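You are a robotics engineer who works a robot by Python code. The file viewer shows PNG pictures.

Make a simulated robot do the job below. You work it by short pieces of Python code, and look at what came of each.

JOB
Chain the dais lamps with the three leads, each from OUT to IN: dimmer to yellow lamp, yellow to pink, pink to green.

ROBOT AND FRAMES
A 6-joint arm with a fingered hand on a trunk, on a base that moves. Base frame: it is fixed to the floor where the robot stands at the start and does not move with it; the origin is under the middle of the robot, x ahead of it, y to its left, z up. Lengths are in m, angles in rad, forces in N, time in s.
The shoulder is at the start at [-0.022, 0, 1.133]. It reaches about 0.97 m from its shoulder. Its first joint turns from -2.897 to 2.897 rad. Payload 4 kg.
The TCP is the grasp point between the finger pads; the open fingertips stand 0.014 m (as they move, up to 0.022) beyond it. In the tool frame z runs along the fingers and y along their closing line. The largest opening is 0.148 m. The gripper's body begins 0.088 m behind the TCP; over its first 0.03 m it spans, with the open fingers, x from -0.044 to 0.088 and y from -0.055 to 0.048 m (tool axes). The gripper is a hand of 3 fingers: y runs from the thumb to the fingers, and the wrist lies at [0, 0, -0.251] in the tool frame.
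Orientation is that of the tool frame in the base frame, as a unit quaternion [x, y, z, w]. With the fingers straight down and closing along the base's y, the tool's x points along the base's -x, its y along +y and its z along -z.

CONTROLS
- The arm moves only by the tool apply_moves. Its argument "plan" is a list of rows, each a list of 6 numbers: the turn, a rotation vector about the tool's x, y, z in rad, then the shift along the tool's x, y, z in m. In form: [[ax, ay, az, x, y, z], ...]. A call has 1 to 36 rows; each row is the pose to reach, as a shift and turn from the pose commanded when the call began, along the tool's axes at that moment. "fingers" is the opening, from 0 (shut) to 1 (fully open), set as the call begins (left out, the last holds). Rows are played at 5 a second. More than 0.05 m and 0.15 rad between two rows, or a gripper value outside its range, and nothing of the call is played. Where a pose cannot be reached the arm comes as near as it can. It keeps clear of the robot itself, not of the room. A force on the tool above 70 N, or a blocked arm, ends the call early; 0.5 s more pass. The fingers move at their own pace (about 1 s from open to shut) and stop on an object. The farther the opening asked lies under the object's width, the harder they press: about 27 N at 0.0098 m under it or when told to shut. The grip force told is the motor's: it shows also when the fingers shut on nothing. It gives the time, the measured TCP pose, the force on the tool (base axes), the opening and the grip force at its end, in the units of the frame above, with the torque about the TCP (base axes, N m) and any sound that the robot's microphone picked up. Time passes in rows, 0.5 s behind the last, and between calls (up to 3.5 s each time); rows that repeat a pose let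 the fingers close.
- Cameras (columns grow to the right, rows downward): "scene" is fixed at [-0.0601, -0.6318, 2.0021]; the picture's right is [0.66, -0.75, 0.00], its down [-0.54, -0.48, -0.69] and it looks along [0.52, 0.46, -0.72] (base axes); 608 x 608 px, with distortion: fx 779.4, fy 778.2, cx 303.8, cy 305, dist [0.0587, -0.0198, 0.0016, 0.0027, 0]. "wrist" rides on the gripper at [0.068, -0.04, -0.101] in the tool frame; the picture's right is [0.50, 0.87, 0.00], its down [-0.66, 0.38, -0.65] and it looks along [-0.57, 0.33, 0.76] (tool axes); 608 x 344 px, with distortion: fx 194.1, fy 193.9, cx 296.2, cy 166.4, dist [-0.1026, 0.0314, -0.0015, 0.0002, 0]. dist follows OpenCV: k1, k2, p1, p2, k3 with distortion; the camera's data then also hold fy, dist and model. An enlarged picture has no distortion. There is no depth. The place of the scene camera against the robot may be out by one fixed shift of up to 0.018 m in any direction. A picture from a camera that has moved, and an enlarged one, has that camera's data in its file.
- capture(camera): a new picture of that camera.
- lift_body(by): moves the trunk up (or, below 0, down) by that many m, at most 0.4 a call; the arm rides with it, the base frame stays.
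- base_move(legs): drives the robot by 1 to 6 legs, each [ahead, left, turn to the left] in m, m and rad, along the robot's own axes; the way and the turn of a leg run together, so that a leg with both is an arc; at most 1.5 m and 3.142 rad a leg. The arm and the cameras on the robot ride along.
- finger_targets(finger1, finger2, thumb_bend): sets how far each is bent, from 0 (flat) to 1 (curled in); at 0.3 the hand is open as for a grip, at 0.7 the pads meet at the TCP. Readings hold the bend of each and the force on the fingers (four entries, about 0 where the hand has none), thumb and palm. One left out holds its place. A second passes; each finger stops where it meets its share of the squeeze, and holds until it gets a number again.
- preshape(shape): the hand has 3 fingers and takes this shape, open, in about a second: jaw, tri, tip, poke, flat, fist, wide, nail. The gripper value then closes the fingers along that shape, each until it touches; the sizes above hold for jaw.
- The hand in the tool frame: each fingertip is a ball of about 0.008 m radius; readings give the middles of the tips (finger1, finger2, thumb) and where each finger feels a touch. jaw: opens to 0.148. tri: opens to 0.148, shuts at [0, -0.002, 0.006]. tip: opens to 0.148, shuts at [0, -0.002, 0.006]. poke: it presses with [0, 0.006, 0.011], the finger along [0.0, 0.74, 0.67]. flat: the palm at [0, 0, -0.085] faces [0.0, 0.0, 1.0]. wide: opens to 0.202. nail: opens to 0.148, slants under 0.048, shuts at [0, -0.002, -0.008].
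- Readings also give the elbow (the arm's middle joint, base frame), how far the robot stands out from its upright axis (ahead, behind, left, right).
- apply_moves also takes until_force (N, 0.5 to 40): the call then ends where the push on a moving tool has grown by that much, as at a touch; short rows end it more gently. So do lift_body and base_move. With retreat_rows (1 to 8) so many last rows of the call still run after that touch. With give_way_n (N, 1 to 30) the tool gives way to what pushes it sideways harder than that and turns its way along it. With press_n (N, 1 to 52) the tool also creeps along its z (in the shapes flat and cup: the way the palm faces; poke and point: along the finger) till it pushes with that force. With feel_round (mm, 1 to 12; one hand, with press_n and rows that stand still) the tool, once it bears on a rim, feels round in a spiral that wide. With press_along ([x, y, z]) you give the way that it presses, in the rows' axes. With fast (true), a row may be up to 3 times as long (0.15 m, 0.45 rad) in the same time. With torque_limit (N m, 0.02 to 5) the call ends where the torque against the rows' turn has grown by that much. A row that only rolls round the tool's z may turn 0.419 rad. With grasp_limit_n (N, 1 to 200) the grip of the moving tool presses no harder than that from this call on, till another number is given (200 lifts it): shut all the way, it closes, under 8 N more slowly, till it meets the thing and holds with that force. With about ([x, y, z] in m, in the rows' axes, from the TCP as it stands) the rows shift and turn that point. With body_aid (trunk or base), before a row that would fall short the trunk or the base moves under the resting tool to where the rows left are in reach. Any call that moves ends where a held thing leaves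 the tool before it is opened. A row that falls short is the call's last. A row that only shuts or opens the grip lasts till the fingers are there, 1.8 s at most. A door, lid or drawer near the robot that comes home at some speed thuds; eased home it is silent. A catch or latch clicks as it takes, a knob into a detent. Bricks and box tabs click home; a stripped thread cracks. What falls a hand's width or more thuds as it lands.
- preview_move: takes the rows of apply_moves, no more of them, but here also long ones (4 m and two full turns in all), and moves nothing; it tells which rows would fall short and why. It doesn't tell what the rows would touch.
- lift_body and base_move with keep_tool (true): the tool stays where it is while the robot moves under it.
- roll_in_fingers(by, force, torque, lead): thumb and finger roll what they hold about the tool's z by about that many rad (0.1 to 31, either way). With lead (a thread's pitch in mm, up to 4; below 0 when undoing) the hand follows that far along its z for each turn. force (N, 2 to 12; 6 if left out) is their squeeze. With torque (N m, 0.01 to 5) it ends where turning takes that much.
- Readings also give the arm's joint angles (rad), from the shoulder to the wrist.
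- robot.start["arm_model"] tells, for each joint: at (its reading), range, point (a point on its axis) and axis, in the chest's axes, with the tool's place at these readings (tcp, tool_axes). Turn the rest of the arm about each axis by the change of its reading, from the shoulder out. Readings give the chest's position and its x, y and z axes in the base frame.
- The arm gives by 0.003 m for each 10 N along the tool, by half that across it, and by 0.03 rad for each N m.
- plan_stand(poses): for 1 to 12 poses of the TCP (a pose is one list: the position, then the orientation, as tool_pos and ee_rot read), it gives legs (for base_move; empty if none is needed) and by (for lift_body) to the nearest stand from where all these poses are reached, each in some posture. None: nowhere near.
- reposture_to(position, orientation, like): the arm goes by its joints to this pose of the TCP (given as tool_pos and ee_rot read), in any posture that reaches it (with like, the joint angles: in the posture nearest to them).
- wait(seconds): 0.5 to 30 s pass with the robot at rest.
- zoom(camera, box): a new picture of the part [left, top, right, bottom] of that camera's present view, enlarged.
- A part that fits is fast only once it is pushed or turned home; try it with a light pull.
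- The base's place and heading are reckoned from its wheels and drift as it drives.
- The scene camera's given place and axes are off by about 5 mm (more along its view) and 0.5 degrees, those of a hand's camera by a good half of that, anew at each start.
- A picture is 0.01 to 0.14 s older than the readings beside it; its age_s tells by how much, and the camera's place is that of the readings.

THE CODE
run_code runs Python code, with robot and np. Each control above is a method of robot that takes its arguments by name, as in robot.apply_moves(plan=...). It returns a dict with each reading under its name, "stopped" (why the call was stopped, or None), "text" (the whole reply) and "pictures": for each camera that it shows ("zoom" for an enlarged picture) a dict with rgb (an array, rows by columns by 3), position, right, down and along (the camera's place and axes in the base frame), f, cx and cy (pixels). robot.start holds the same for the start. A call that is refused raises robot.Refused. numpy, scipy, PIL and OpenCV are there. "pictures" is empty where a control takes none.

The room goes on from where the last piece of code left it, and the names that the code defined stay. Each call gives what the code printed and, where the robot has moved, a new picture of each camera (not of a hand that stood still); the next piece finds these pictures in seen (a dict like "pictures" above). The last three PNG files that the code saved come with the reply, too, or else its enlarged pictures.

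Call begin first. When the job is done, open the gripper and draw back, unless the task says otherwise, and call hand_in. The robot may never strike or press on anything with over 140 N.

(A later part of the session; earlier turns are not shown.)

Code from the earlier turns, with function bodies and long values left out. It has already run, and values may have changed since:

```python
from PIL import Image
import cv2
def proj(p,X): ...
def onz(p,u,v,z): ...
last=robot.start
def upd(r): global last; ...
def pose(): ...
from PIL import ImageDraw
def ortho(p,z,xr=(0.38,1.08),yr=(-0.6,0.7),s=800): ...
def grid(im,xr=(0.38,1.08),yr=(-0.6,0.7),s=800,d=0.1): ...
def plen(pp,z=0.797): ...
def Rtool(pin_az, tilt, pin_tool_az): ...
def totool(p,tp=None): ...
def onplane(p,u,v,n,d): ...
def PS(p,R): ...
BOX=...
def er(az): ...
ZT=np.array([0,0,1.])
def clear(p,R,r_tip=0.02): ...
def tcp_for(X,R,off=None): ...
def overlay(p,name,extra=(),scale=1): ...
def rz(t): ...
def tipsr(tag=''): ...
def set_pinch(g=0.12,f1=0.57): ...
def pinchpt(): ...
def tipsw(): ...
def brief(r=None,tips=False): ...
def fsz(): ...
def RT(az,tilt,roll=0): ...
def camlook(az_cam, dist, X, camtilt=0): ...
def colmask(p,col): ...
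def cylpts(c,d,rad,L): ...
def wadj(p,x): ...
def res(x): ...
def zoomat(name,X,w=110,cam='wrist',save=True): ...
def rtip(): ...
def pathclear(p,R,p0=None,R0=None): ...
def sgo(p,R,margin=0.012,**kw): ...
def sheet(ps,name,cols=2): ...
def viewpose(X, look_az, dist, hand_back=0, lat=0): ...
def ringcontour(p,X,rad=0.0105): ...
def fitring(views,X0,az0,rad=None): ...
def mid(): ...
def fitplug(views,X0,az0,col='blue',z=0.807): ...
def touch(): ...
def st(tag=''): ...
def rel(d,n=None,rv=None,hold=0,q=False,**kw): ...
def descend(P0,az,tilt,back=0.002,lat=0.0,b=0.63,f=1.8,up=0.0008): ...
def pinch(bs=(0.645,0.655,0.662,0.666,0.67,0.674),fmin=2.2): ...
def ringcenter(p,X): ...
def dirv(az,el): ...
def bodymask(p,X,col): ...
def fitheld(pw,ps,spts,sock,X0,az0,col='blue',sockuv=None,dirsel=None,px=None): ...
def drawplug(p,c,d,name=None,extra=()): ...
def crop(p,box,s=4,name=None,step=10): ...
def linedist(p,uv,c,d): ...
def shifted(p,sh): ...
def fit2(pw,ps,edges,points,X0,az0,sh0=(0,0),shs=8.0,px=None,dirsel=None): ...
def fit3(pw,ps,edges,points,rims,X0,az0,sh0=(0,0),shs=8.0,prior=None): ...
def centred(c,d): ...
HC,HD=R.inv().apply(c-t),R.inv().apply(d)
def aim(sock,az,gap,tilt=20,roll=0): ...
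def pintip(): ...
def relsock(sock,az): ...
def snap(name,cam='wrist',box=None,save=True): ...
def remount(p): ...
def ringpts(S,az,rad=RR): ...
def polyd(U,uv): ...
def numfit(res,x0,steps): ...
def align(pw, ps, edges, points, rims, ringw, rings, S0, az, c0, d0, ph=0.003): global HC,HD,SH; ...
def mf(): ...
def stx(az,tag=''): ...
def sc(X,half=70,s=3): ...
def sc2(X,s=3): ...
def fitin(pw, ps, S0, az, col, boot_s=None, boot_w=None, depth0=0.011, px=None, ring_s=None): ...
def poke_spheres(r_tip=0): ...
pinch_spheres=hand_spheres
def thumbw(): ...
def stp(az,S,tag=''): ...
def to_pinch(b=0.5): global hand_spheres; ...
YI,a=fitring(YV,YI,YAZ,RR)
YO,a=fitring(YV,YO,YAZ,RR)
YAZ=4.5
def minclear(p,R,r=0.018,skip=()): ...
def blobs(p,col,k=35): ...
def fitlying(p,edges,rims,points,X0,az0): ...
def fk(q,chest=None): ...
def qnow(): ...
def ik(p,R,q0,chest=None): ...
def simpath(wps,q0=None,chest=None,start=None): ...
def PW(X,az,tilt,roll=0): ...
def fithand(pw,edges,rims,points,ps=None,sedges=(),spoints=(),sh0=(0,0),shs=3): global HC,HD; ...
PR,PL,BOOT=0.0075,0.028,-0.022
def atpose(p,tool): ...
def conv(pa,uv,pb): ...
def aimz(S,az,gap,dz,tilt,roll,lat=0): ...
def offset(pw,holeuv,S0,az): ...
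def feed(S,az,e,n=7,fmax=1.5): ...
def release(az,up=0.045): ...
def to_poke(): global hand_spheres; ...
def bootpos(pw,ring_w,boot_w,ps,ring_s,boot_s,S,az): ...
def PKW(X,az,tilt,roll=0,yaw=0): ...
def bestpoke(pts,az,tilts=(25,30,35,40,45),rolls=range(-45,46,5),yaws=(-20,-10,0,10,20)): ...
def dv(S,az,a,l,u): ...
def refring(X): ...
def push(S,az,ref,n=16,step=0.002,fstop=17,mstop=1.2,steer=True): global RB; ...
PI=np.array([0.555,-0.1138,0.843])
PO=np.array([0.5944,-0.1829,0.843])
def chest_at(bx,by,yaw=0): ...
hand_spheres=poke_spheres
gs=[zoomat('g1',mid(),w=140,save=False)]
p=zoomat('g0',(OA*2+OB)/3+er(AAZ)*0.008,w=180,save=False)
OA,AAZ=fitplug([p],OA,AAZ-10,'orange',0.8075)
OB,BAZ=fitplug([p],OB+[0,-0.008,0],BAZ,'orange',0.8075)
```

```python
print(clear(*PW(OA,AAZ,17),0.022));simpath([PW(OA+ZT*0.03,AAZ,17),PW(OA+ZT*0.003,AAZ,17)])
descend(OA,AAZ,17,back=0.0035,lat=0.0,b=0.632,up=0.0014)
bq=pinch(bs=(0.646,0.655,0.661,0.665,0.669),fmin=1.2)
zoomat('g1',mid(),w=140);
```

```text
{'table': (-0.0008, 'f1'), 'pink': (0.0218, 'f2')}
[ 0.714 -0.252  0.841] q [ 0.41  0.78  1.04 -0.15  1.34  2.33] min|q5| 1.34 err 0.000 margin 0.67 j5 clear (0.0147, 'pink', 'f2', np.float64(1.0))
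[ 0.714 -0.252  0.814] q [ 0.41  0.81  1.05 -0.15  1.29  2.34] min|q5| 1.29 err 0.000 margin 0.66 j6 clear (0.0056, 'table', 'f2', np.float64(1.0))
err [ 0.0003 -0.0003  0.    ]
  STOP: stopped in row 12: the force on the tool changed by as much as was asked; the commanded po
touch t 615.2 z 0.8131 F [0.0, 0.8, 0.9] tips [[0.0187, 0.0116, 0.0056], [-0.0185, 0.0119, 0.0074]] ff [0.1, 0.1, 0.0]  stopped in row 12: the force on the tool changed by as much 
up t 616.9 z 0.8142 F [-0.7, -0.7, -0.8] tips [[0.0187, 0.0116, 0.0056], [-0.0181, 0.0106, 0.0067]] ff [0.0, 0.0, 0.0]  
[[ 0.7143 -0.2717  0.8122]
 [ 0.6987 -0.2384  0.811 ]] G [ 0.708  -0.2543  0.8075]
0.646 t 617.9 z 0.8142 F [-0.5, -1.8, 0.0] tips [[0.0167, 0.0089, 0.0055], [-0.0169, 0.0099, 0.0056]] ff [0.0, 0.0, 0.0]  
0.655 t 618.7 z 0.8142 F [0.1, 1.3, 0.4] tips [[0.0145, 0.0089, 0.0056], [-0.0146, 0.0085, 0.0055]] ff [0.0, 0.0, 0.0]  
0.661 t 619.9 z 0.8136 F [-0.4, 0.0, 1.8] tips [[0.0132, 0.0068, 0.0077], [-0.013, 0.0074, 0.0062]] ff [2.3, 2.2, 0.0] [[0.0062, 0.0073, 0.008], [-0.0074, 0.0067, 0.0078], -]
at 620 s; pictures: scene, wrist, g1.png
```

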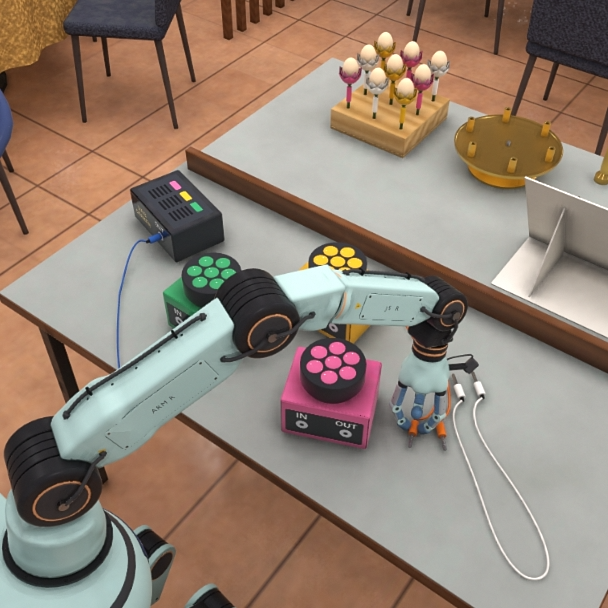

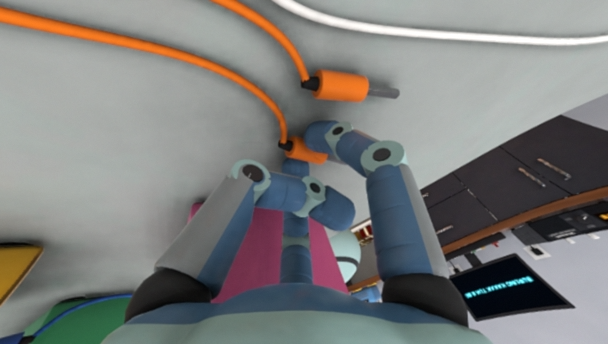

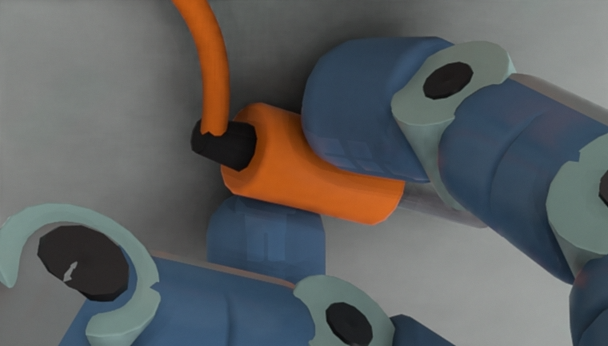

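```python
rel(ZT*0.010,n=6,hold=2,q=True);st('lift')
if min(last['finger forces'][:2])>0.8:
    rel(ZT*0.035,n=8,hold=3,q=True);st('lift');upd(robot.wait(seconds=2));st()
p1=zoomat('g1',mid()+er(AAZ)*0.01,w=120);crop(p1,(0,0,608,344),2,'g1.png');p2=zoomat('g2',mid()+er(AAZ)*0.01,w=102,cam='scene');crop(p2,(200,200,400,400),4,'g2.png');
```

```text
lift t 621.6 z 0.8245 F [-0.1, 0.3, -0.5] tips [[0.0132, 0.0068, 0.0077], [-0.013, 0.0074, 0.0062]] ff [1.8, 1.9, 0.0] [[0.0071, 0.0066, 0.0079], [-0.0074, 0.0062, 0.0085], -] 
lift t 623.9 z 0.8599 F [1.0, 0.3, 0.0] tips [[0.0132, 0.0068, 0.0077], [-0.013, 0.0074, 0.0062]] ff [1.8, 1.8, 0.1] [[0.0074, 0.0062, 0.0079], [-0.0077, 0.0064, 0.0087], -] 
 t 625.9 z 0.8598 F [-1.0, 0.5, -0.2] tips [[0.0132, 0.0068, 0.0077], [-0.013, 0.0074, 0.0062]] ff [1.7, 1.9, 0.0] [[0.0068, 0.0062, 0.0083], [-0.0065, 0.0059, 0.0081], -]
at 626 s; pictures: scene, wrist, g1.png, g2.png
```

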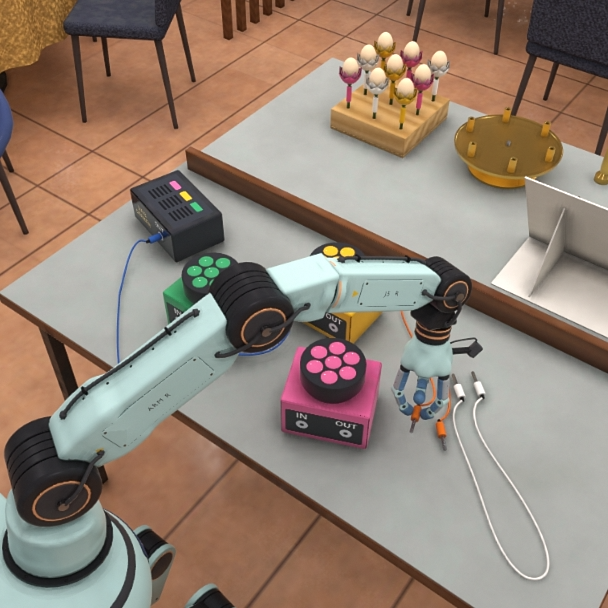

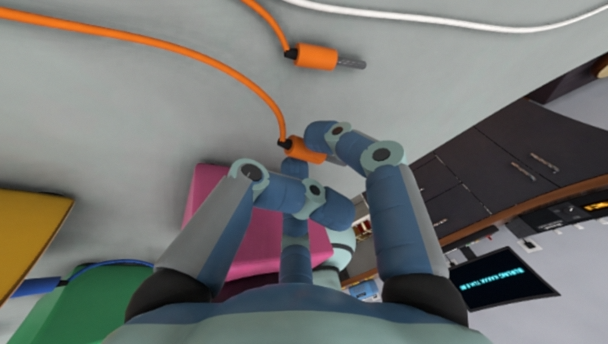

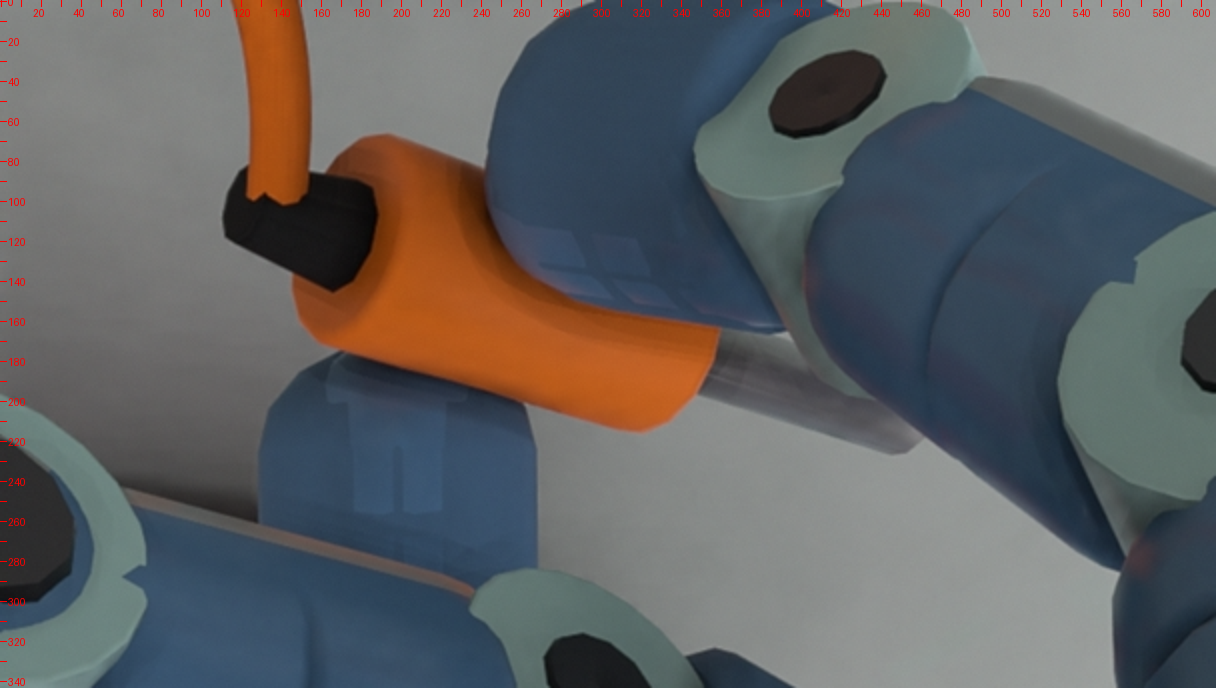

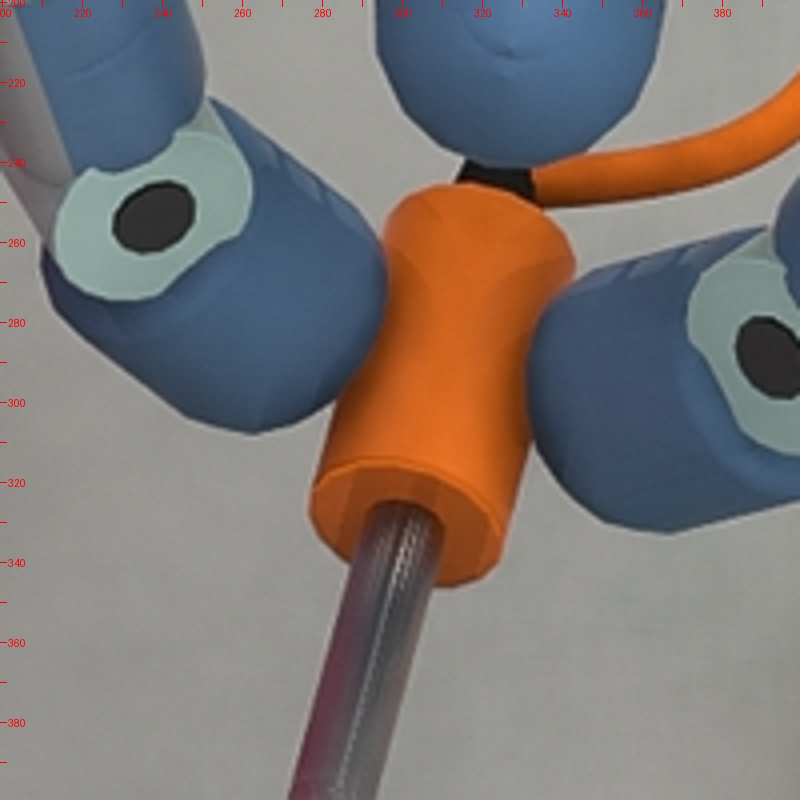

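```python
WE=[((198,68),PR),((238,82),PR),((175,176),PR),((262,201),PR),((305,213),PR),((352,197.5),0.003),((440,225),0.003),((365,166),0.003)]
WR=[(-PL/2,(146,143)),(-PL/2,(152,162)),(-PL/2,(168,79)),(-PL/2,(183,67)),(PL/2,(358,170)),(PL/2,(349,196)),(PL/2,(332,212))];WP_=[(BOOT,(124,102))]
c,d=fithand(p1,WE,WR,WP_)
c,d=fithand(p1,WE,WR,WP_,p2,[((278,321),PR),((283,302),PR),((343,269),PR),((326,336),PR),((288,336),0.003),((272.5,396),0.003),((309,338),0.003),((294,396),0.003)],[(PL/2,(301,331))],shs=8)
crop(drawplug(p1,c,d),(80,30,500,270),3,'g1.png');pA=p1
for tilt,roll in((17,-20),(17,-25),(17,-30)):
    print(tilt,roll,[clear(*aim(YO,YAZ,g,tilt,roll),0.022) for g in(0.012,-0.012)])
```

```text
in hand c [-0.0005  0.0097  0.0135] yaw(left+),pitch [-3.4 16.5] sd [0.0004 0.0003 0.0007 0.9092 1.335 ] sh [0. 0.]
 res [-0.1  0.6  0.3 -0.2 -0.7 -0.4 -1.  -2.9  0.2  0.8  0.2 -0.   0.4 -0.4 -0.   1.   0.  -0.6  0.   0. ]
in hand c [-0.0006  0.0097  0.0136] yaw(left+),pitch [-2.5 15.3] sd [0.0004 0.0003 0.0006 0.3651 0.6472] sh [11. -7.]
 res [ 0.   0.7  0.4 -0.2 -0.7 -0.4 -0.9 -3.1  0.2  1.   0.3  0.1  0.8 -0.   0.4  0.3 -0.2 -0.5 -0.3 -0.5  0.5  0.9 -0.1 -0.3  0.4 -0.2  0.2 -0.8  1.4 -0.9]
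17 -20 [{'table': (0.0344, 'f1'), 'green': (0.0222, 'cam'), 'pink': (0.0109, 'th')}, {'table': (0.0344, 'f1'), 'green': (0.0224, 'cam'), 'yellow': (0.0191, 'th'), 'pink': (0.0268, 'th')}]
17 -25 [{'table': (0.0326, 'f1'), 'green': (0.0138, 'cam'), 'pink': (0.0155, 'th')}, {'table': (0.0326, 'f1'), 'green': (0.014, 'cam'), 'yellow': (0.0191, 'th'), 'pink': (0.0297, 'th')}]
17 -30 [{'table': (0.0308, 'f1'), 'green': (0.0078, 'cam'), 'pink': (0.0193, 'th')}, {'table': (0.0308, 'f1'), 'green': (0.008, 'cam'), 'yellow': (0.0191, 'th'), 'pink': (0.0328, 'th')}]
at 626 s; pictures: g1.png
```

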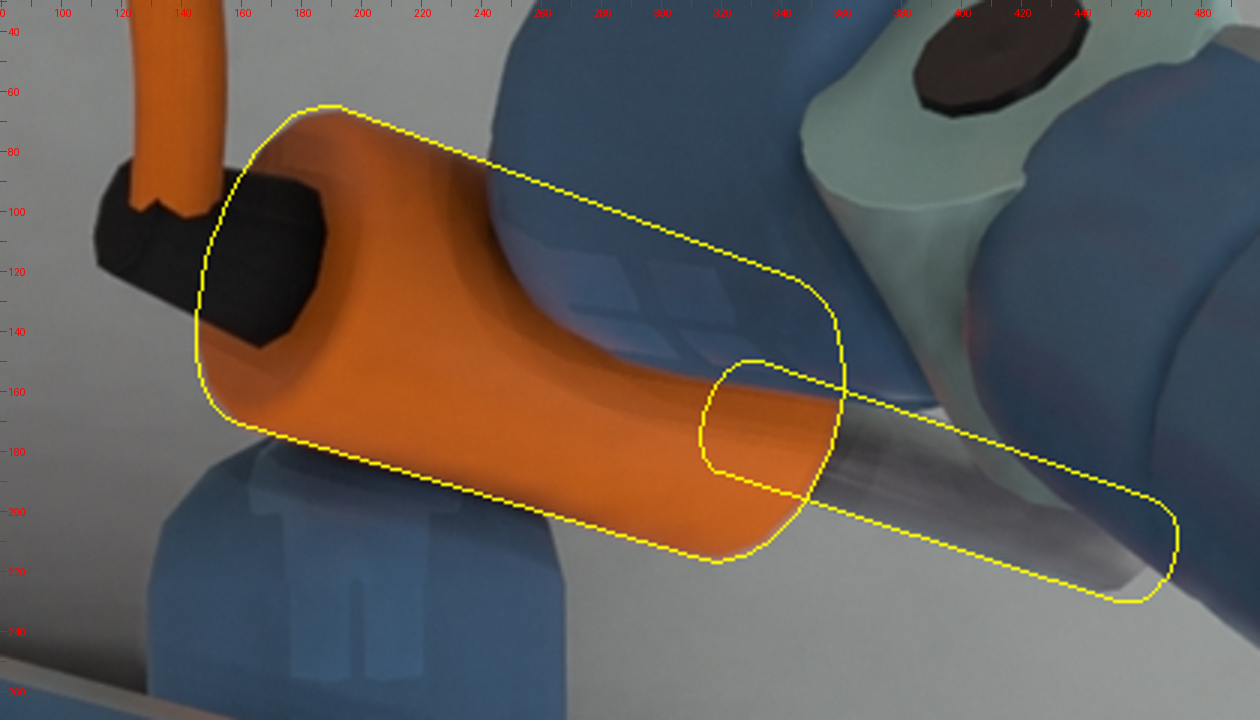

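```python
fw=er(YAZ)
wps=[PW([0.745,-0.245,0.94],-140,15),PW([0.77,-0.17,0.96],-70,15),PW([0.745,-0.08,0.975],-15,15,-5),aimz(YO,YAZ,0.02,0.125,17,-15),aimz(YO,YAZ,0.014,0.05,17,-24),aimz(YO,YAZ,0.010,0.0,17,-24)]
simpath(wps)
for w in wps[:4]:
    sgo(*w,step=0.008,astep=0.04,margin=0.012);st()
    assert min(last['finger forces'][:2])>0.8
rel([0,0,0],hold=3,q=True)
p1=zoomat('g1',(YO+YI)/2,w=200);p2=zoomat('g2',[0.78,-0.12,0.82],w=240,cam='scene')
```

```text
[ 0.752 -0.239  0.944] q [ 0.38  0.75  0.78 -0.16  1.56  2.08] min|q5| 1.43 err 0.000 margin 0.45 j5 clear (0.0273, 'pink', 'f2', np.float64(0.08))
[ 0.767 -0.161  0.964] q [ 0.25  0.44  1.29 -0.19  1.09  1.06] min|q5| 1.09 err 0.000 margin 0.92 j5 clear (1, None)
[ 0.736 -0.077  0.979] q [ 0.16  0.22  1.61 -0.1   0.88  0.15] min|q5| 0.88 err 0.000 margin 0.96 j3 clear (1, None)
[ 0.697 -0.009  0.978] q [-0.03  0.08  1.83 -0.33  0.78  0.07] min|q5| 0.78 err 0.000 margin 0.74 j3 clear (1, None)
[ 0.703 -0.007  0.903] q [-0.11  0.21  1.92 -0.72  0.67  0.47] min|q5| 0.67 err 0.000 margin 0.65 j3 clear (0.0307, 'pink', 'th', np.float64(1.0))
[ 0.707 -0.007  0.853] q [-0.11  0.31  1.94 -0.83  0.58  0.61] min|q5| 0.58 err 0.000 margin 0.62 j3 clear (0.0153, 'green', 'cam', np.float64(1.0))
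 t 628.8 z 0.942 F [-0.1, -0.6, 0.3] tips [[0.0132, 0.0068, 0.0077], [-0.013, 0.0074, 0.0062]] ff [1.8, 1.7, 0.1] [[0.0066, 0.0068, 0.0087], [-0.0073, 0.0059, 0.0086], -] 
 t 635.4 z 0.9646 F [-0.1, -0.1, 0.3] tips [[0.0132, 0.0068, 0.0077], [-0.013, 0.0074, 0.0062]] ff [1.7, 1.8, 0.1] [[0.0066, 0.0057, 0.0077], [-0.0074, 0.0061, 0.0086], -] 
 t 640.6 z 0.9783 F [-0.2, 0.2, -0.2] tips [[0.0132, 0.0068, 0.0077], [-0.0132, 0.0061, 0.0057]] ff [1.8, 1.9, 0.1] [[0.0074, 0.0055, 0.0079], [-0.0069, 0.0051, 0.008], -] 
 t 643.3 z 0.9763 F [-0.3, -0.2, -0.7] tips [[0.0132, 0.0068, 0.0077], [-0.0132, 0.0061, 0.0057]] ff [1.7, 1.8, 0.0] [[0.0075, 0.0065, 0.0085], [-0.0072, 0.0067, 0.0077], -]
at 644 s; pictures: scene, wrist, g1.png, g2.png
```

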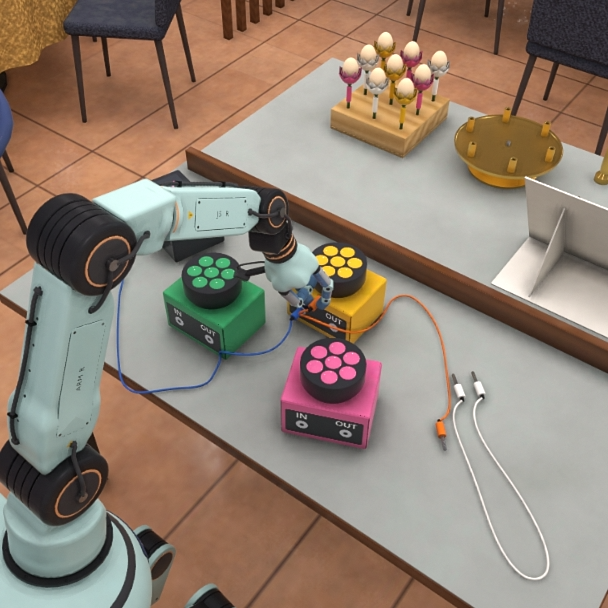

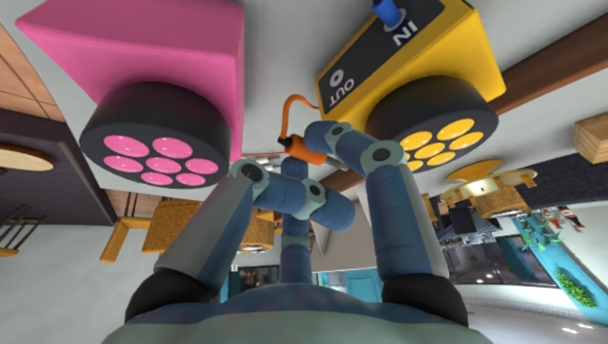

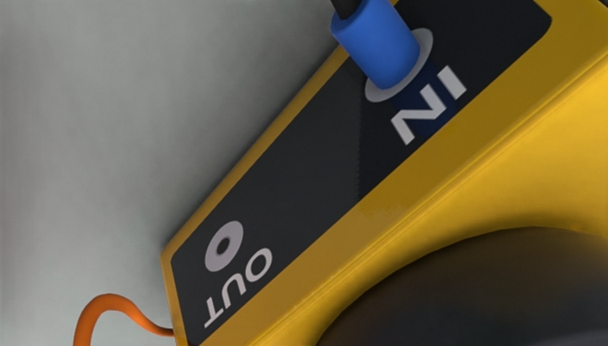

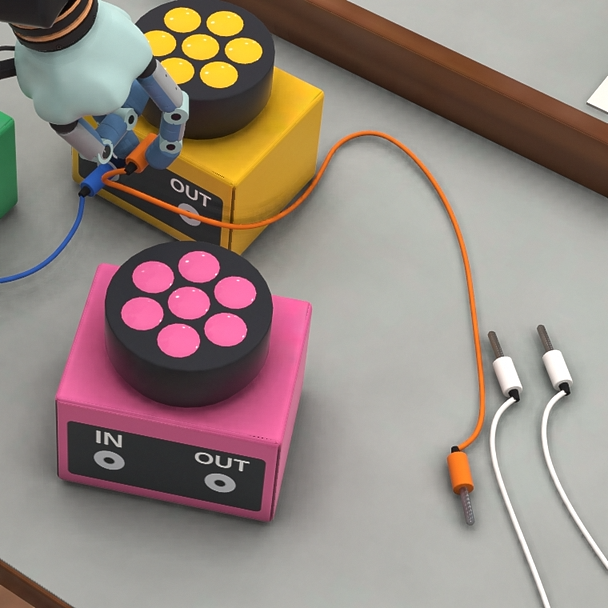

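```python
X=onz(p1,*ringcenter(p1,YO),0.8429);dlt=X-YO;print('odometry shift',dlt)
def shiftmap(dl):
    global YI,YO,PI,PO
    dl=np.r_[dl[:2],0];YI=YI+dl;YO=YO+dl;PI=PI+dl;PO=PO+dl
    for B in BOX.values(): B['c']=list(np.array(B['c'])+dl[:2])
shiftmap(dlt)
sgo(*aimz(YO,YAZ,0.014,0.05,17,-24),step=0.007,astep=0.04,margin=0.012,hold=3);st()
pa=zoomat('ga',YO,w=140,save=False)
sgo(*aimz(YO,YAZ,0.009,0.0,17,-24),step=0.005,astep=0.04,margin=0.01,hold=4,until_force=5);st();print(relsock(YO,YAZ))
p1=zoomat('g1',pintip()-fw*0.015,w=120);t,R=p1['tool'];c,d=t+R.apply(HC),R.apply(HD)
crop(drawplug(p1,c,d,extra=ringpts(YO,YAZ)[::10]),(0,0,608,344),2,'g1.png');p2=zoomat('g2',YO-fw*0.02,w=102,cam='scene');crop(p2,(200,200,420,400),4,'g2.png');
drawplug(pa,c,d,'ga.png',extra=ringpts(YO,YAZ)[::10]);
```

```text
odometry shift [-0.0011  0.0026 -0.    ]
 t 647.2 z 0.9045 F [0.2, 0.5, 0.0] tips [[0.0132, 0.0068, 0.0077], [-0.0132, 0.0061, 0.0057]] ff [1.8, 1.7, 0.0] [[0.0063, 0.0057, 0.008], [-0.0067, 0.0059, 0.0079], -] 
t 650.3 pos [0.7077, -0.0037, 0.8515] F [-0.5, 0.1, -0.7] T [0.02, 0.0, 0.0] w 0.0367 gf 0.0
   >> mean force: [-0.09, -0.02, -0.24]
   >> stopped in row 14: the held thing left the tool; the commanded pose is now the measured one
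 t 650.3 z 0.8515 F [-0.5, 0.1, -0.7] tips [[0.0126, 0.0082, 0.0065], [-0.0129, 0.0071, 0.0064]] ff [0.0, 0.1, 0.0]  stopped in row 14: the held thing left the tool; the command
(array([-8.4,  0.8, -1. ]), array([0.1, 0. ]))
at 650 s; pictures: scene, wrist, g1.png, g2.png, ga.png
```

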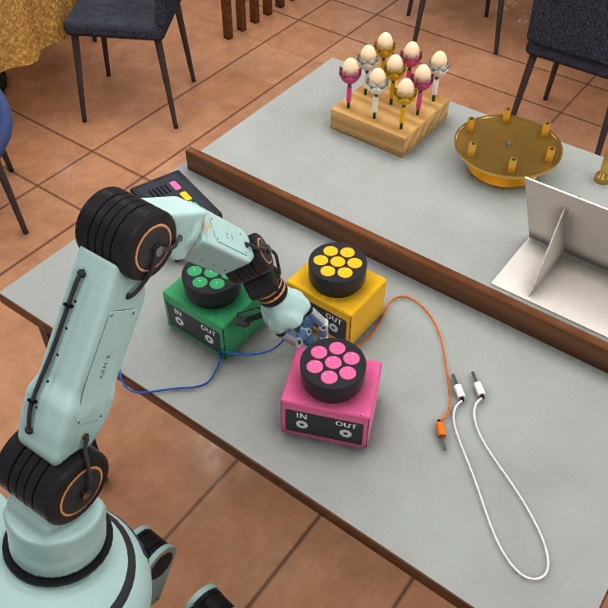

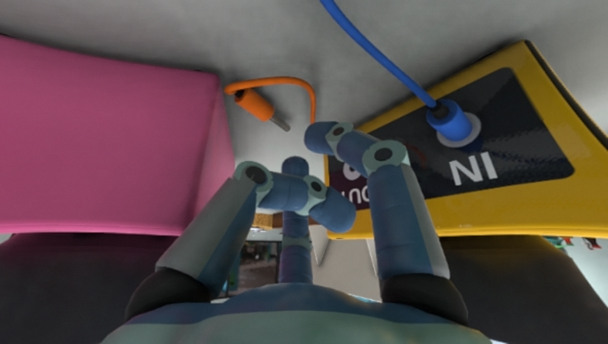

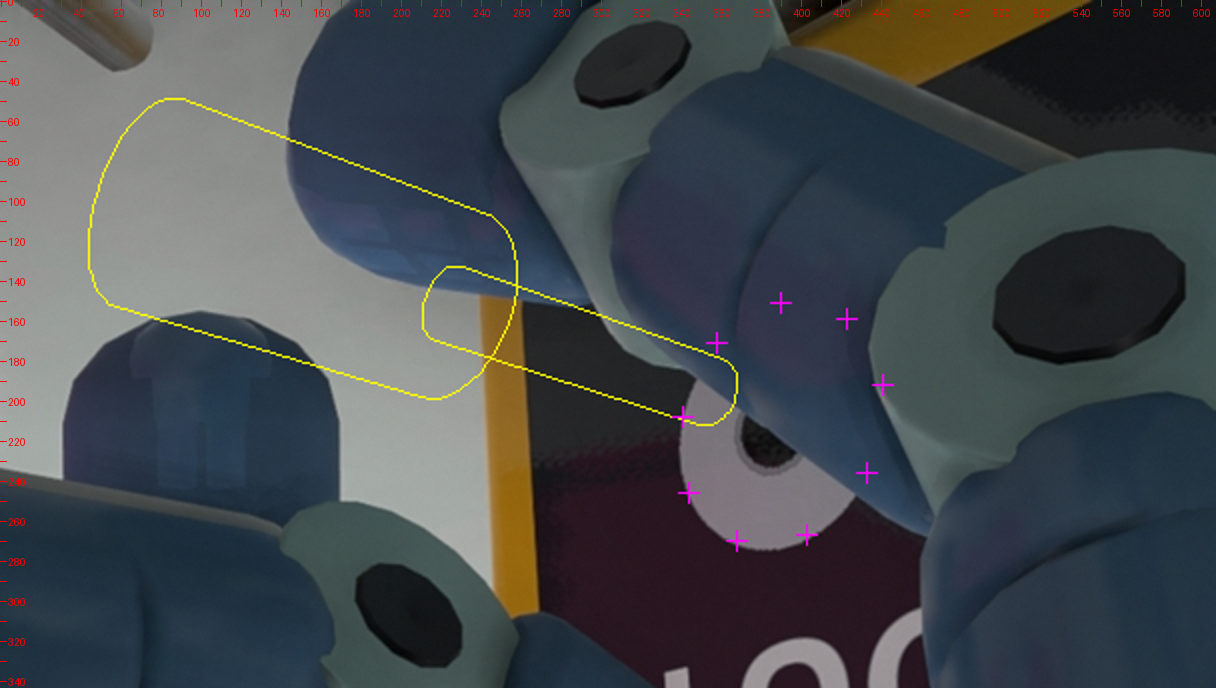

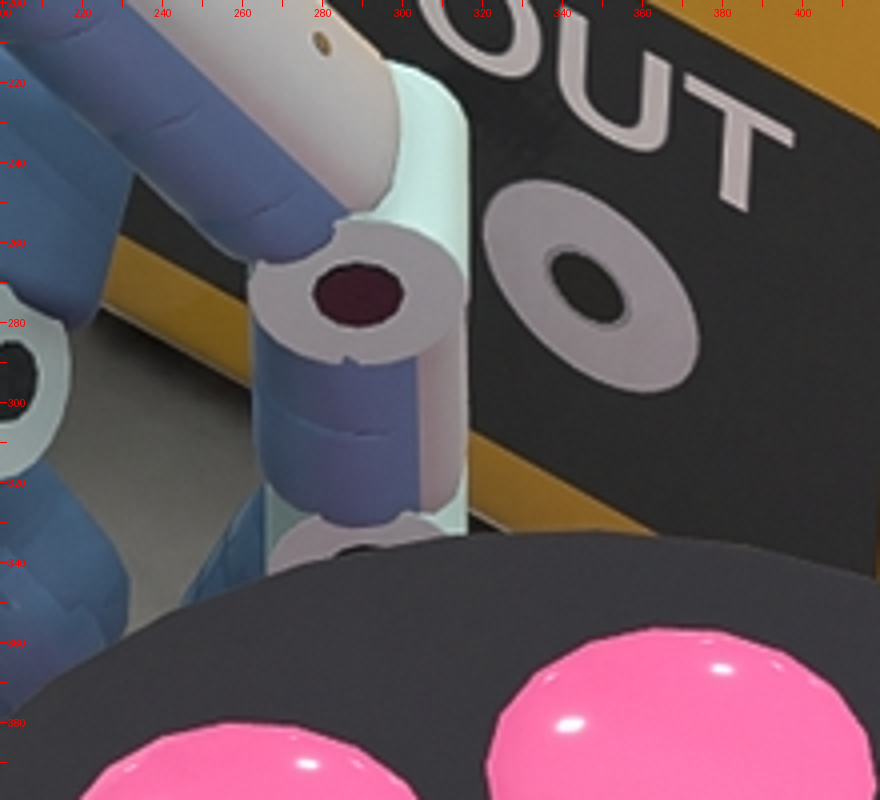

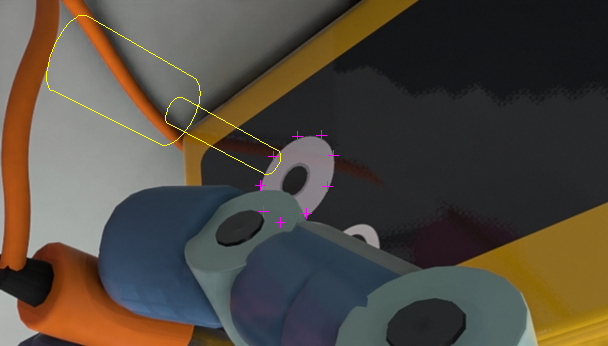

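```python
t,R=pose();sgo(t+ZT*0.06,R,step=0.01,margin=0.01);robot.finger_targets(finger1=0.55,finger2=0.55)
sgo(*PW([0.705,-0.005,0.96],4.5,12,-8),step=0.015,hold=4)
p=zoomat('g1',[0.69,-0.03,0.807],w=180);print([(c.round(),onz(p,*c,0.8075)) for c,px in blobs(p,'orange',25)])
```

```text
[(array([302., 169.]), array([ 0.6852, -0.0264,  0.8075]))]
at 655 s; pictures: scene, wrist, g1.png
```

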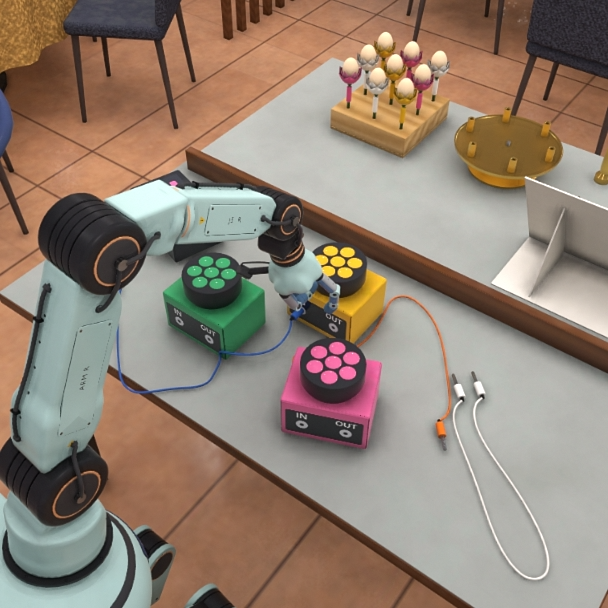

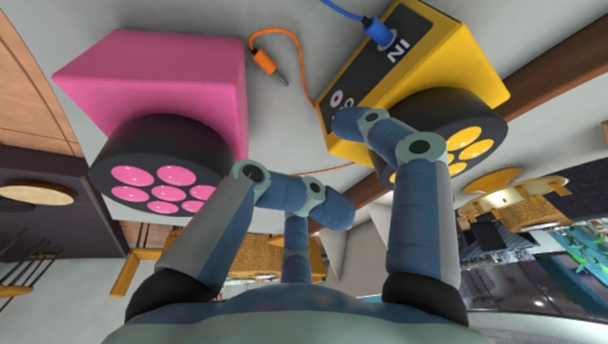

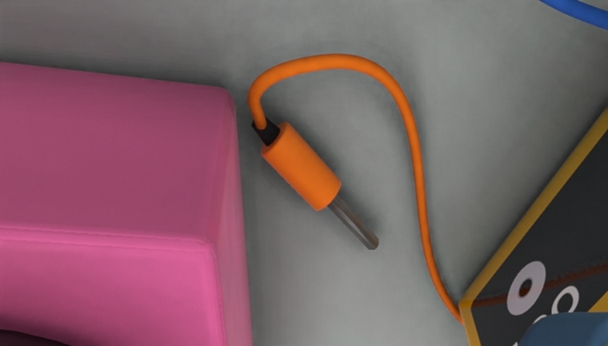

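```python
pa=p
sgo(*PW([0.70,0.02,0.97],-55,10,0),step=0.015,astep=0.08,hold=4)
pb=zoomat('g2',[0.70,-0.01,0.81],w=200)
def cablepts(p,pp,z): return np.array([onz(p,u,v,z) for u,v in pp])
CA=[(261,127),(254,100),(265,80),(295,67),(335,61),(372,70),(400,98),(413,140),(419,190),(424,240),(437,285),(461,318)]
print(cablepts(pa,CA,0.803))
I=Image.fromarray(np.asarray(pb['rgb']).astype(np.uint8));Dr=ImageDraw.Draw(I)
m=colmask(pb,'orange');dt=cv2.distanceTransform(m.astype(np.uint8),cv2.DIST_L2,3);C3=[]
for uv in CA:
    zs=np.arange(0.80,0.86,0.001);X=np.array([onz(pa,*uv,z) for z in zs]);U=proj(pb,X).round().astype(int)
    sc_=[dt[v,u] if 0<=v<dt.shape[0] and 0<=u<dt.shape[1] else 0 for u,v in U];pk=[i for i in range(1,len(zs)-1) if sc_[i]>2 and sc_[i]>=sc_[i-1] and sc_[i]>sc_[i+1]]
    print(uv,[X[i].round(3).tolist() for i in pk]);Dr.line([tuple(U[0]),tuple(U[-1])],fill=(0,255,0))
I.save('g2.png')
```

```text
[[ 0.6667 -0.0234  0.803 ]
 [ 0.661  -0.0167  0.803 ]
 [ 0.6615 -0.009   0.803 ]
 [ 0.6683  0.0001  0.803 ]
 [ 0.6787  0.0093  0.803 ]
 [ 0.6907  0.0141  0.803 ]
 [ 0.7039  0.0126  0.803 ]
 [ 0.7164  0.0038  0.803 ]
 [ 0.7298 -0.01    0.803 ]
 [ 0.745  -0.0262  0.803 ]
 [ 0.7641 -0.0409  0.803 ]
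 [ 0.7863 -0.0493  0.803 ]]
(261, 127) []
(254, 100) [[0.659, -0.011, 0.819], [0.659, -0.01, 0.821]]
(265, 80) [[0.659, -0.002, 0.823], [0.659, -0.001, 0.826]]
(295, 67) [[0.666, 0.005, 0.82], [0.665, 0.007, 0.826], [0.664, 0.007, 0.828], [0.664, 0.008, 0.83], [0.664, 0.009, 0.832]]
(335, 61) [[0.679, 0.009, 0.803], [0.678, 0.011, 0.809], [0.677, 0.011, 0.811], [0.676, 0.012, 0.815], [0.676, 0.013, 0.818], [0.675, 0.014, 0.822], [0.674, 0.015, 0.825], [0.674, 0.016, 0.828], [0.673, 0.016, 0.83], [0.673, 0.017, 0.833], [0.672, 0.018, 0.836]]
(372, 70) [[0.69, 0.014, 0.804], [0.69, 0.015, 0.807], [0.689, 0.016, 0.81], [0.688, 0.017, 0.815], [0.687, 0.017, 0.817], [0.681, 0.023, 0.842], [0.68, 0.024, 0.846], [0.679, 0.025, 0.849], [0.678, 0.025, 0.852], [0.678, 0.026, 0.854], [0.677, 0.027, 0.858]]
(400, 98) [[0.703, 0.013, 0.806], [0.702, 0.014, 0.808]]
(413, 140) [[0.717, 0.003, 0.801]]
(419, 190) []
(424, 240) []
(437, 285) []
(461, 318) []
at 658 s; pictures: scene, wrist, g2.png
```

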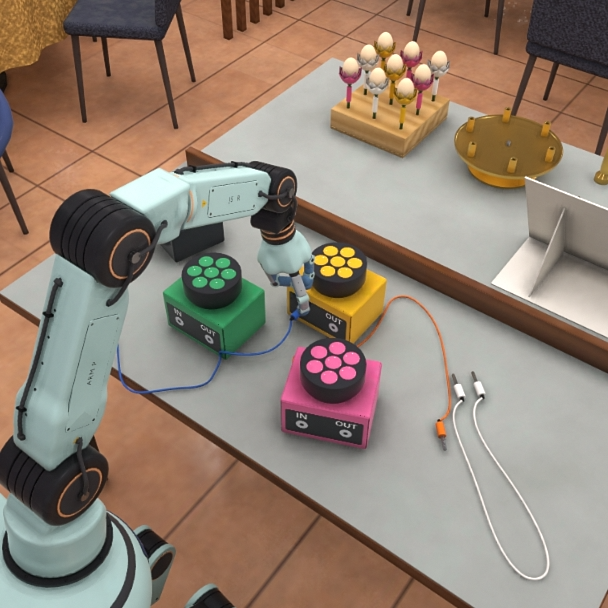

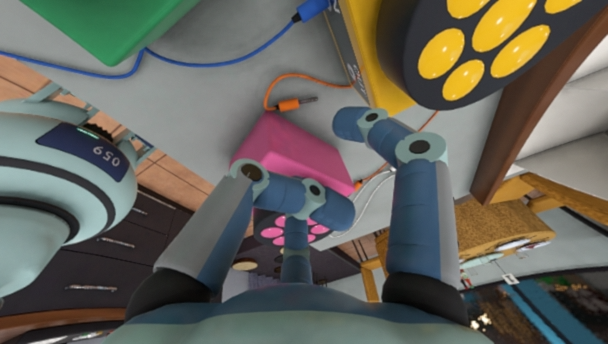

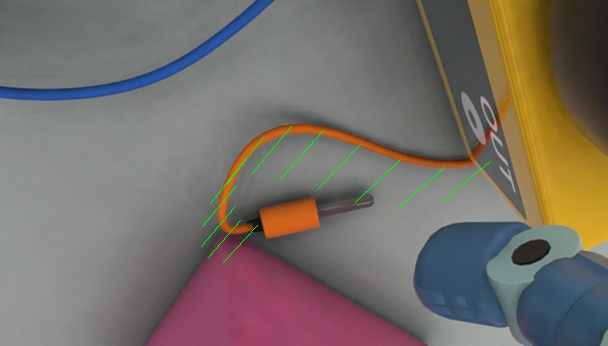

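```python
def CW(X,az,tilt,roll=0): R=RT(az,tilt,roll);return np.array(X)-R.apply(np.array([0,0.004,0.006])),R
def bluegap(p,R):
    a,b=YI,YI-er(YAZ)*0.045;o=1
    for nm,c,q in hand_spheres(0.012):
        X=p+R.apply(c);t=np.clip((X-a)@(b-a)/((b-a)@(b-a)),0,1);o=min(o,np.linalg.norm(X-a-(b-a)*t)-q-0.0075)
    return (round(o,4),'blueplug','')
H0=np.array([0.689,-0.002,0.812]);H1=np.array([0.668,0.033,0.812]);H2=np.array([0.60,0.035,0.812])
for nm,HS,fn in(('pair',pinch_spheres,CW),('poke',poke_spheres,PKW)):
    hand_spheres=HS;out=[]
    for az in range(-180,180,15):
        for tilt in(-10,0,10,20,30):
            for roll in(-30,-20,-10,0,10,20):
                p,R=fn(H0,az,tilt,roll);m0=min(minclear(p,R,0.012),bluegap(p,R))
                if m0[0]<0.0: continue
                p,R=fn(H1,az,tilt,roll);out.append((min(m0,minclear(p,R,0.012),bluegap(p,R)),az,tilt,roll))
    print(nm,*sorted(out,reverse=True)[:6],sep='\n')
hand_spheres=pinch_spheres
```

```text
pair
((0.015, 'pink', 'th'), 60, -10, 10)
((0.0104, 'green', 'palm'), -165, 10, 20)
((0.0098, 'pink', 'th'), 45, -10, 10)
((np.float64(0.0092), 'blueplug', ''), 75, -10, 0)
((0.0086, 'pink', 'th'), 60, -10, 0)
((0.0084, 'pink', 'th'), 0, -10, 0)
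poke
((0.0096, 'yellow', 'cam'), -120, 10, 20)
((0.005, 'yellow', 'cam'), -135, 10, 20)
((np.float64(0.0044), 'blueplug', ''), -15, 0, 0)
((0.0043, 'pink', 'palm'), -135, 0, 0)
((0.0036, 'pink', 'palm'), -105, 10, 20)
((0.0031, 'pink', 'th'), 0, -10, 0)
at 658 s; pictures: none, as the robot has not moved
```

```python
robot.finger_targets(finger1=0.695,finger2=0.695);tipsr()
wps=[CW([0.68,0.01,1.0],0,0,5),CW([0.685,0.005,0.97],60,-10,10),CW(H0+[0,0.002,0.03],60,-10,10),CW(H0+[0,0,0.004],60,-10,10),CW(H1,60,-10,10),CW(H2,60,-10,10),CW([0.54,0.035,0.812],60,-10,10)]
simpath(wps)
sgo(*wps[0],step=0.02,astep=0.08);sgo(*wps[1],step=0.02,astep=0.08);sgo(*wps[2],step=0.01,until_force=5,hold=3);print(tipsw()[:2])
zoomat('g1',[0.685,-0.005,0.81],w=200);
```

```text
[0.69, 0.69, 1.0] [(0.0106, 0.0062), (0.0102, 0.0062), (-0.0282, -0.0408)] [0.1, 0.1, 0.0, 0.1, 0.1, 0.1] w 0.0379 gf 0.0
[0.676 0.009 1.006] q [ 0.1   0.17  1.56  0.11  1.22 -0.14] min|q5| 1.03 err 0.000 margin 0.78 j5 clear (1, None)
[0.685 0.002 0.977] q [ 0.03  0.37  1.35 -0.07  1.46 -1.08] min|q5| 1.26 err 0.000 margin 0.54 j5 clear (1, None)
[ 0.689 -0.003  0.849] q [ 0.04  0.52  1.48 -0.07  1.18 -1.07] min|q5| 1.18 err 0.000 margin 0.83 j5 clear (0.0154, 'yellow', 'f2', np.float64(1.0))
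[ 0.689 -0.005  0.823] q [ 0.04  0.56  1.5  -0.07  1.13 -1.06] min|q5| 1.13 err 0.000 margin 0.88 j5 clear (0.0034, 'table', 'f2', np.float64(1.0))
[0.668 0.03  0.819] q [-0.02  0.51  1.59 -0.07  1.08 -1.  ] min|q5| 1.08 err 0.000 margin 0.93 j5 clear (-0.0006, 'table', 'f2', np.float64(1.0))
[0.6   0.032 0.819] q [-0.03  0.37  1.87 -0.08  0.95 -0.98] min|q5| 0.95 err 0.000 margin 0.70 j3 clear (-0.0006, 'table', 'f2', np.float64(0.08))
[0.54  0.032 0.819] q [-0.03  0.26  2.08 -0.08  0.85 -0.96] min|q5| 0.85 err 0.000 margin 0.49 j3 clear (-0.0006, 'table', 'f2', np.float64(0.08))
[[ 0.6808  0.0065  0.8408]
 [ 0.6963 -0.003   0.8376]]
at 673 s; pictures: scene, wrist, g1.png
```

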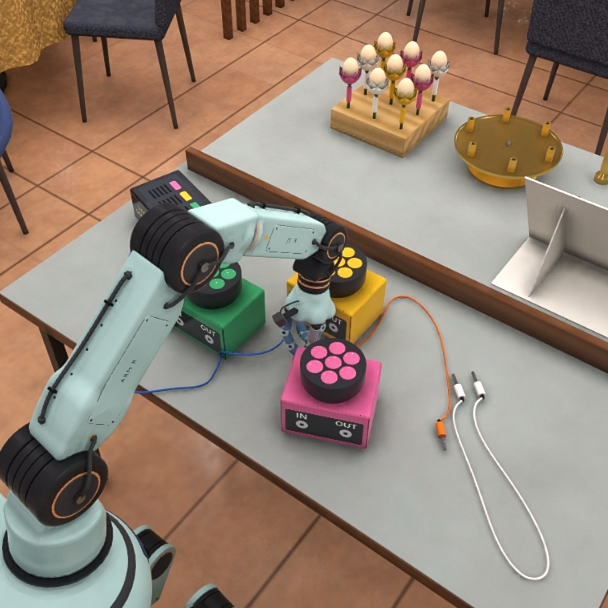

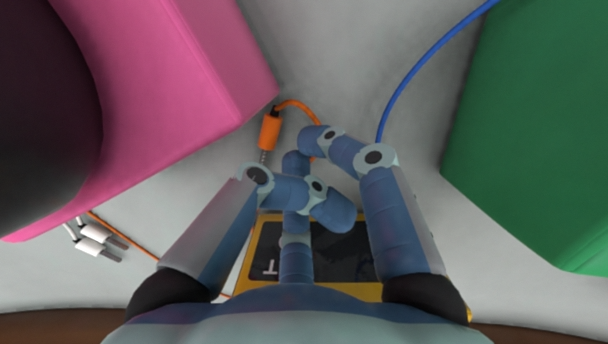

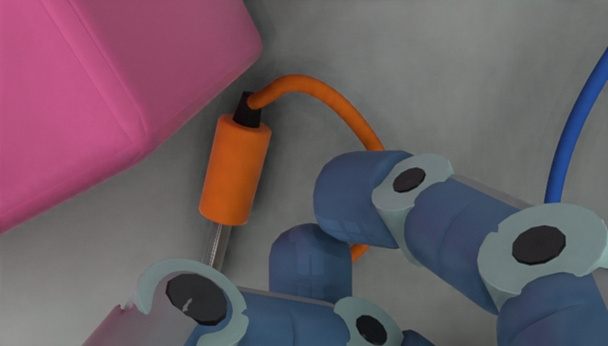

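```python
rel([0.003,-0.006,-0.02],n=6,hold=1,q=True,until_force=3);st()
rel(ZT*-0.012,n=12,until_force=1.8,q=True);st('touch');rel(ZT*0.001,n=1,hold=1,q=True);print(tipsw()[:2])
gs=[zoomat('g1',mid(),w=260,save=False)]
rel(np.r_[H1[:2]-mid()[:2],0],n=10,hold=1,q=True,until_force=4);st();gs.append(zoomat('g1',mid(),w=260,save=False))
rel([-0.04,0.003,0],n=10,hold=1,q=True,until_force=4);st();gs.append(zoomat('g1',mid(),w=260,save=False));print(mid())
sheet(gs,'g.png')
```

```text
t 674.9 z 0.8276 F [-0.4, -0.9, -0.2] tips [[0.0094, 0.005, 0.0062], [-0.0091, 0.0046, 0.0062]] ff [0.0, 0.1, 0.0]  
touch t 677.8 z 0.8166 F [0.0, 0.9, 1.1] tips [[0.0094, 0.005, 0.0062], [-0.0081, 0.0055, 0.0057]] ff [0.0, 1.1, 0.1] [-, [-0.0045, 0.0079, 0.015], -] 
[[ 0.6841  0.0012  0.8129]
 [ 0.6986 -0.0085  0.8101]]
 t 681.4 z 0.8159 F [0.7, -0.2, -0.2] tips [[0.0083, 0.0053, 0.0063], [-0.0082, 0.0039, 0.0061]] ff [0.1, 0.0, 0.0]  
 t 684.1 z 0.8161 F [0.2, -0.2, -0.1] tips [[0.0083, 0.0053, 0.0063], [-0.0082, 0.0039, 0.0061]] ff [0.0, 0.0, 0.1]  
[0.6275 0.0348 0.8093]
at 684 s; pictures: scene, wrist, g.png
```

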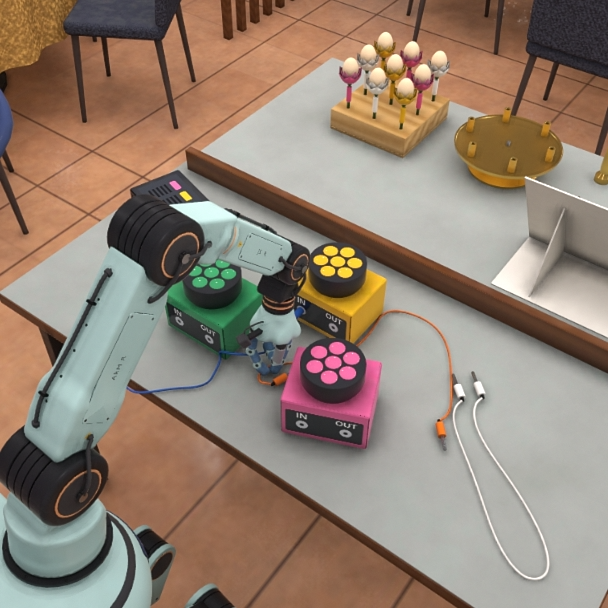

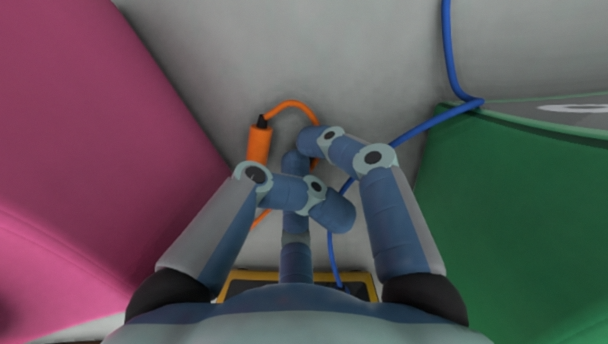

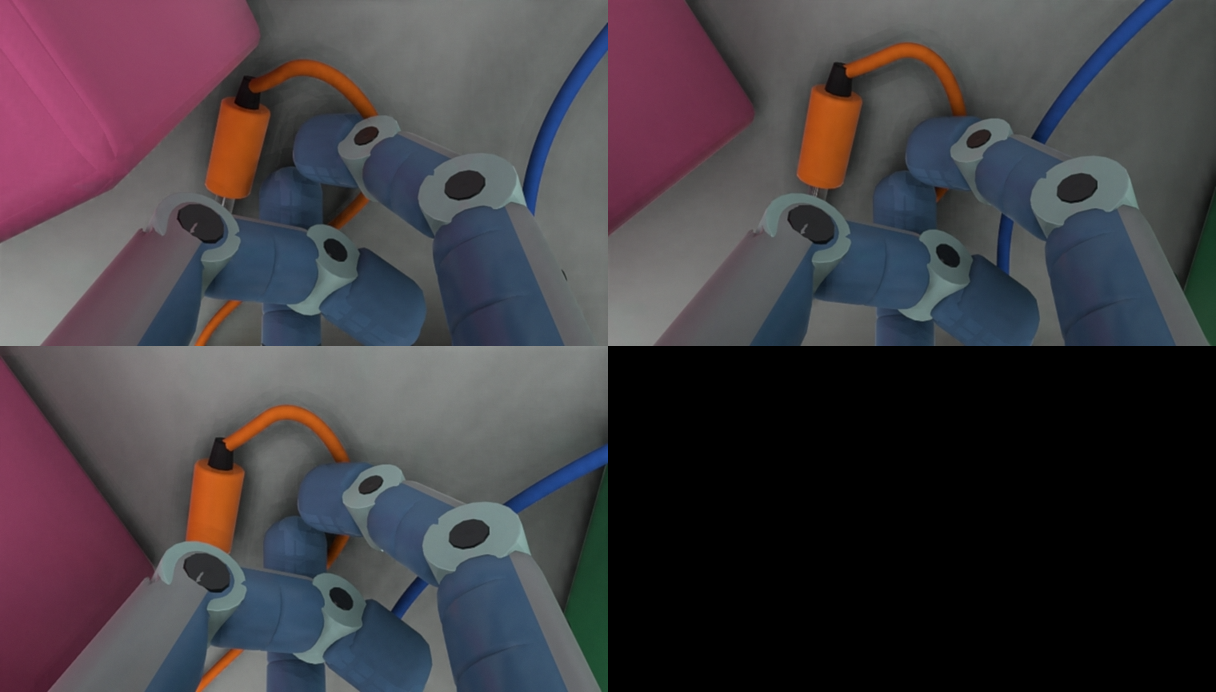

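```python
rel([-0.065,0.012,0.0003],n=16,hold=1,q=True,until_force=4);st();print(mid())
rel([0.003,-0.004,0.02],n=4,q=True);rel(ZT*0.07,n=6,q=True)
robot.finger_targets(finger1=0.53,finger2=0.53)
sgo(*PW([0.55,0.025,0.97],10,10),step=0.015,astep=0.08);sgo(*PW([0.55,0.02,0.895],-20,15),step=0.015,astep=0.08,hold=4,margin=0.008)
p=zoomat('g1',[0.555,0.02,0.807],w=180);print([(c.round(),onz(p,*c,0.8075)) for c,px in blobs(p,'orange',25)])
zoomat('g2',[0.7,-0.05,0.82],w=260,cam='scene');
```

```text
t 688.0 z 0.8163 F [-0.1, 1.1, -0.8] tips [[0.0083, 0.0053, 0.0063], [-0.0082, 0.0042, 0.0057]] ff [0.0, 0.0, 0.0]  
[0.5634 0.0467 0.8097]
[(array([359., 204.]), array([0.5735, 0.0137, 0.8075])), (array([  8., 327.]), array([ 0.4608, -0.0385,  0.8075]))]
at 697 s; pictures: scene, wrist, g1.png, g2.png
```

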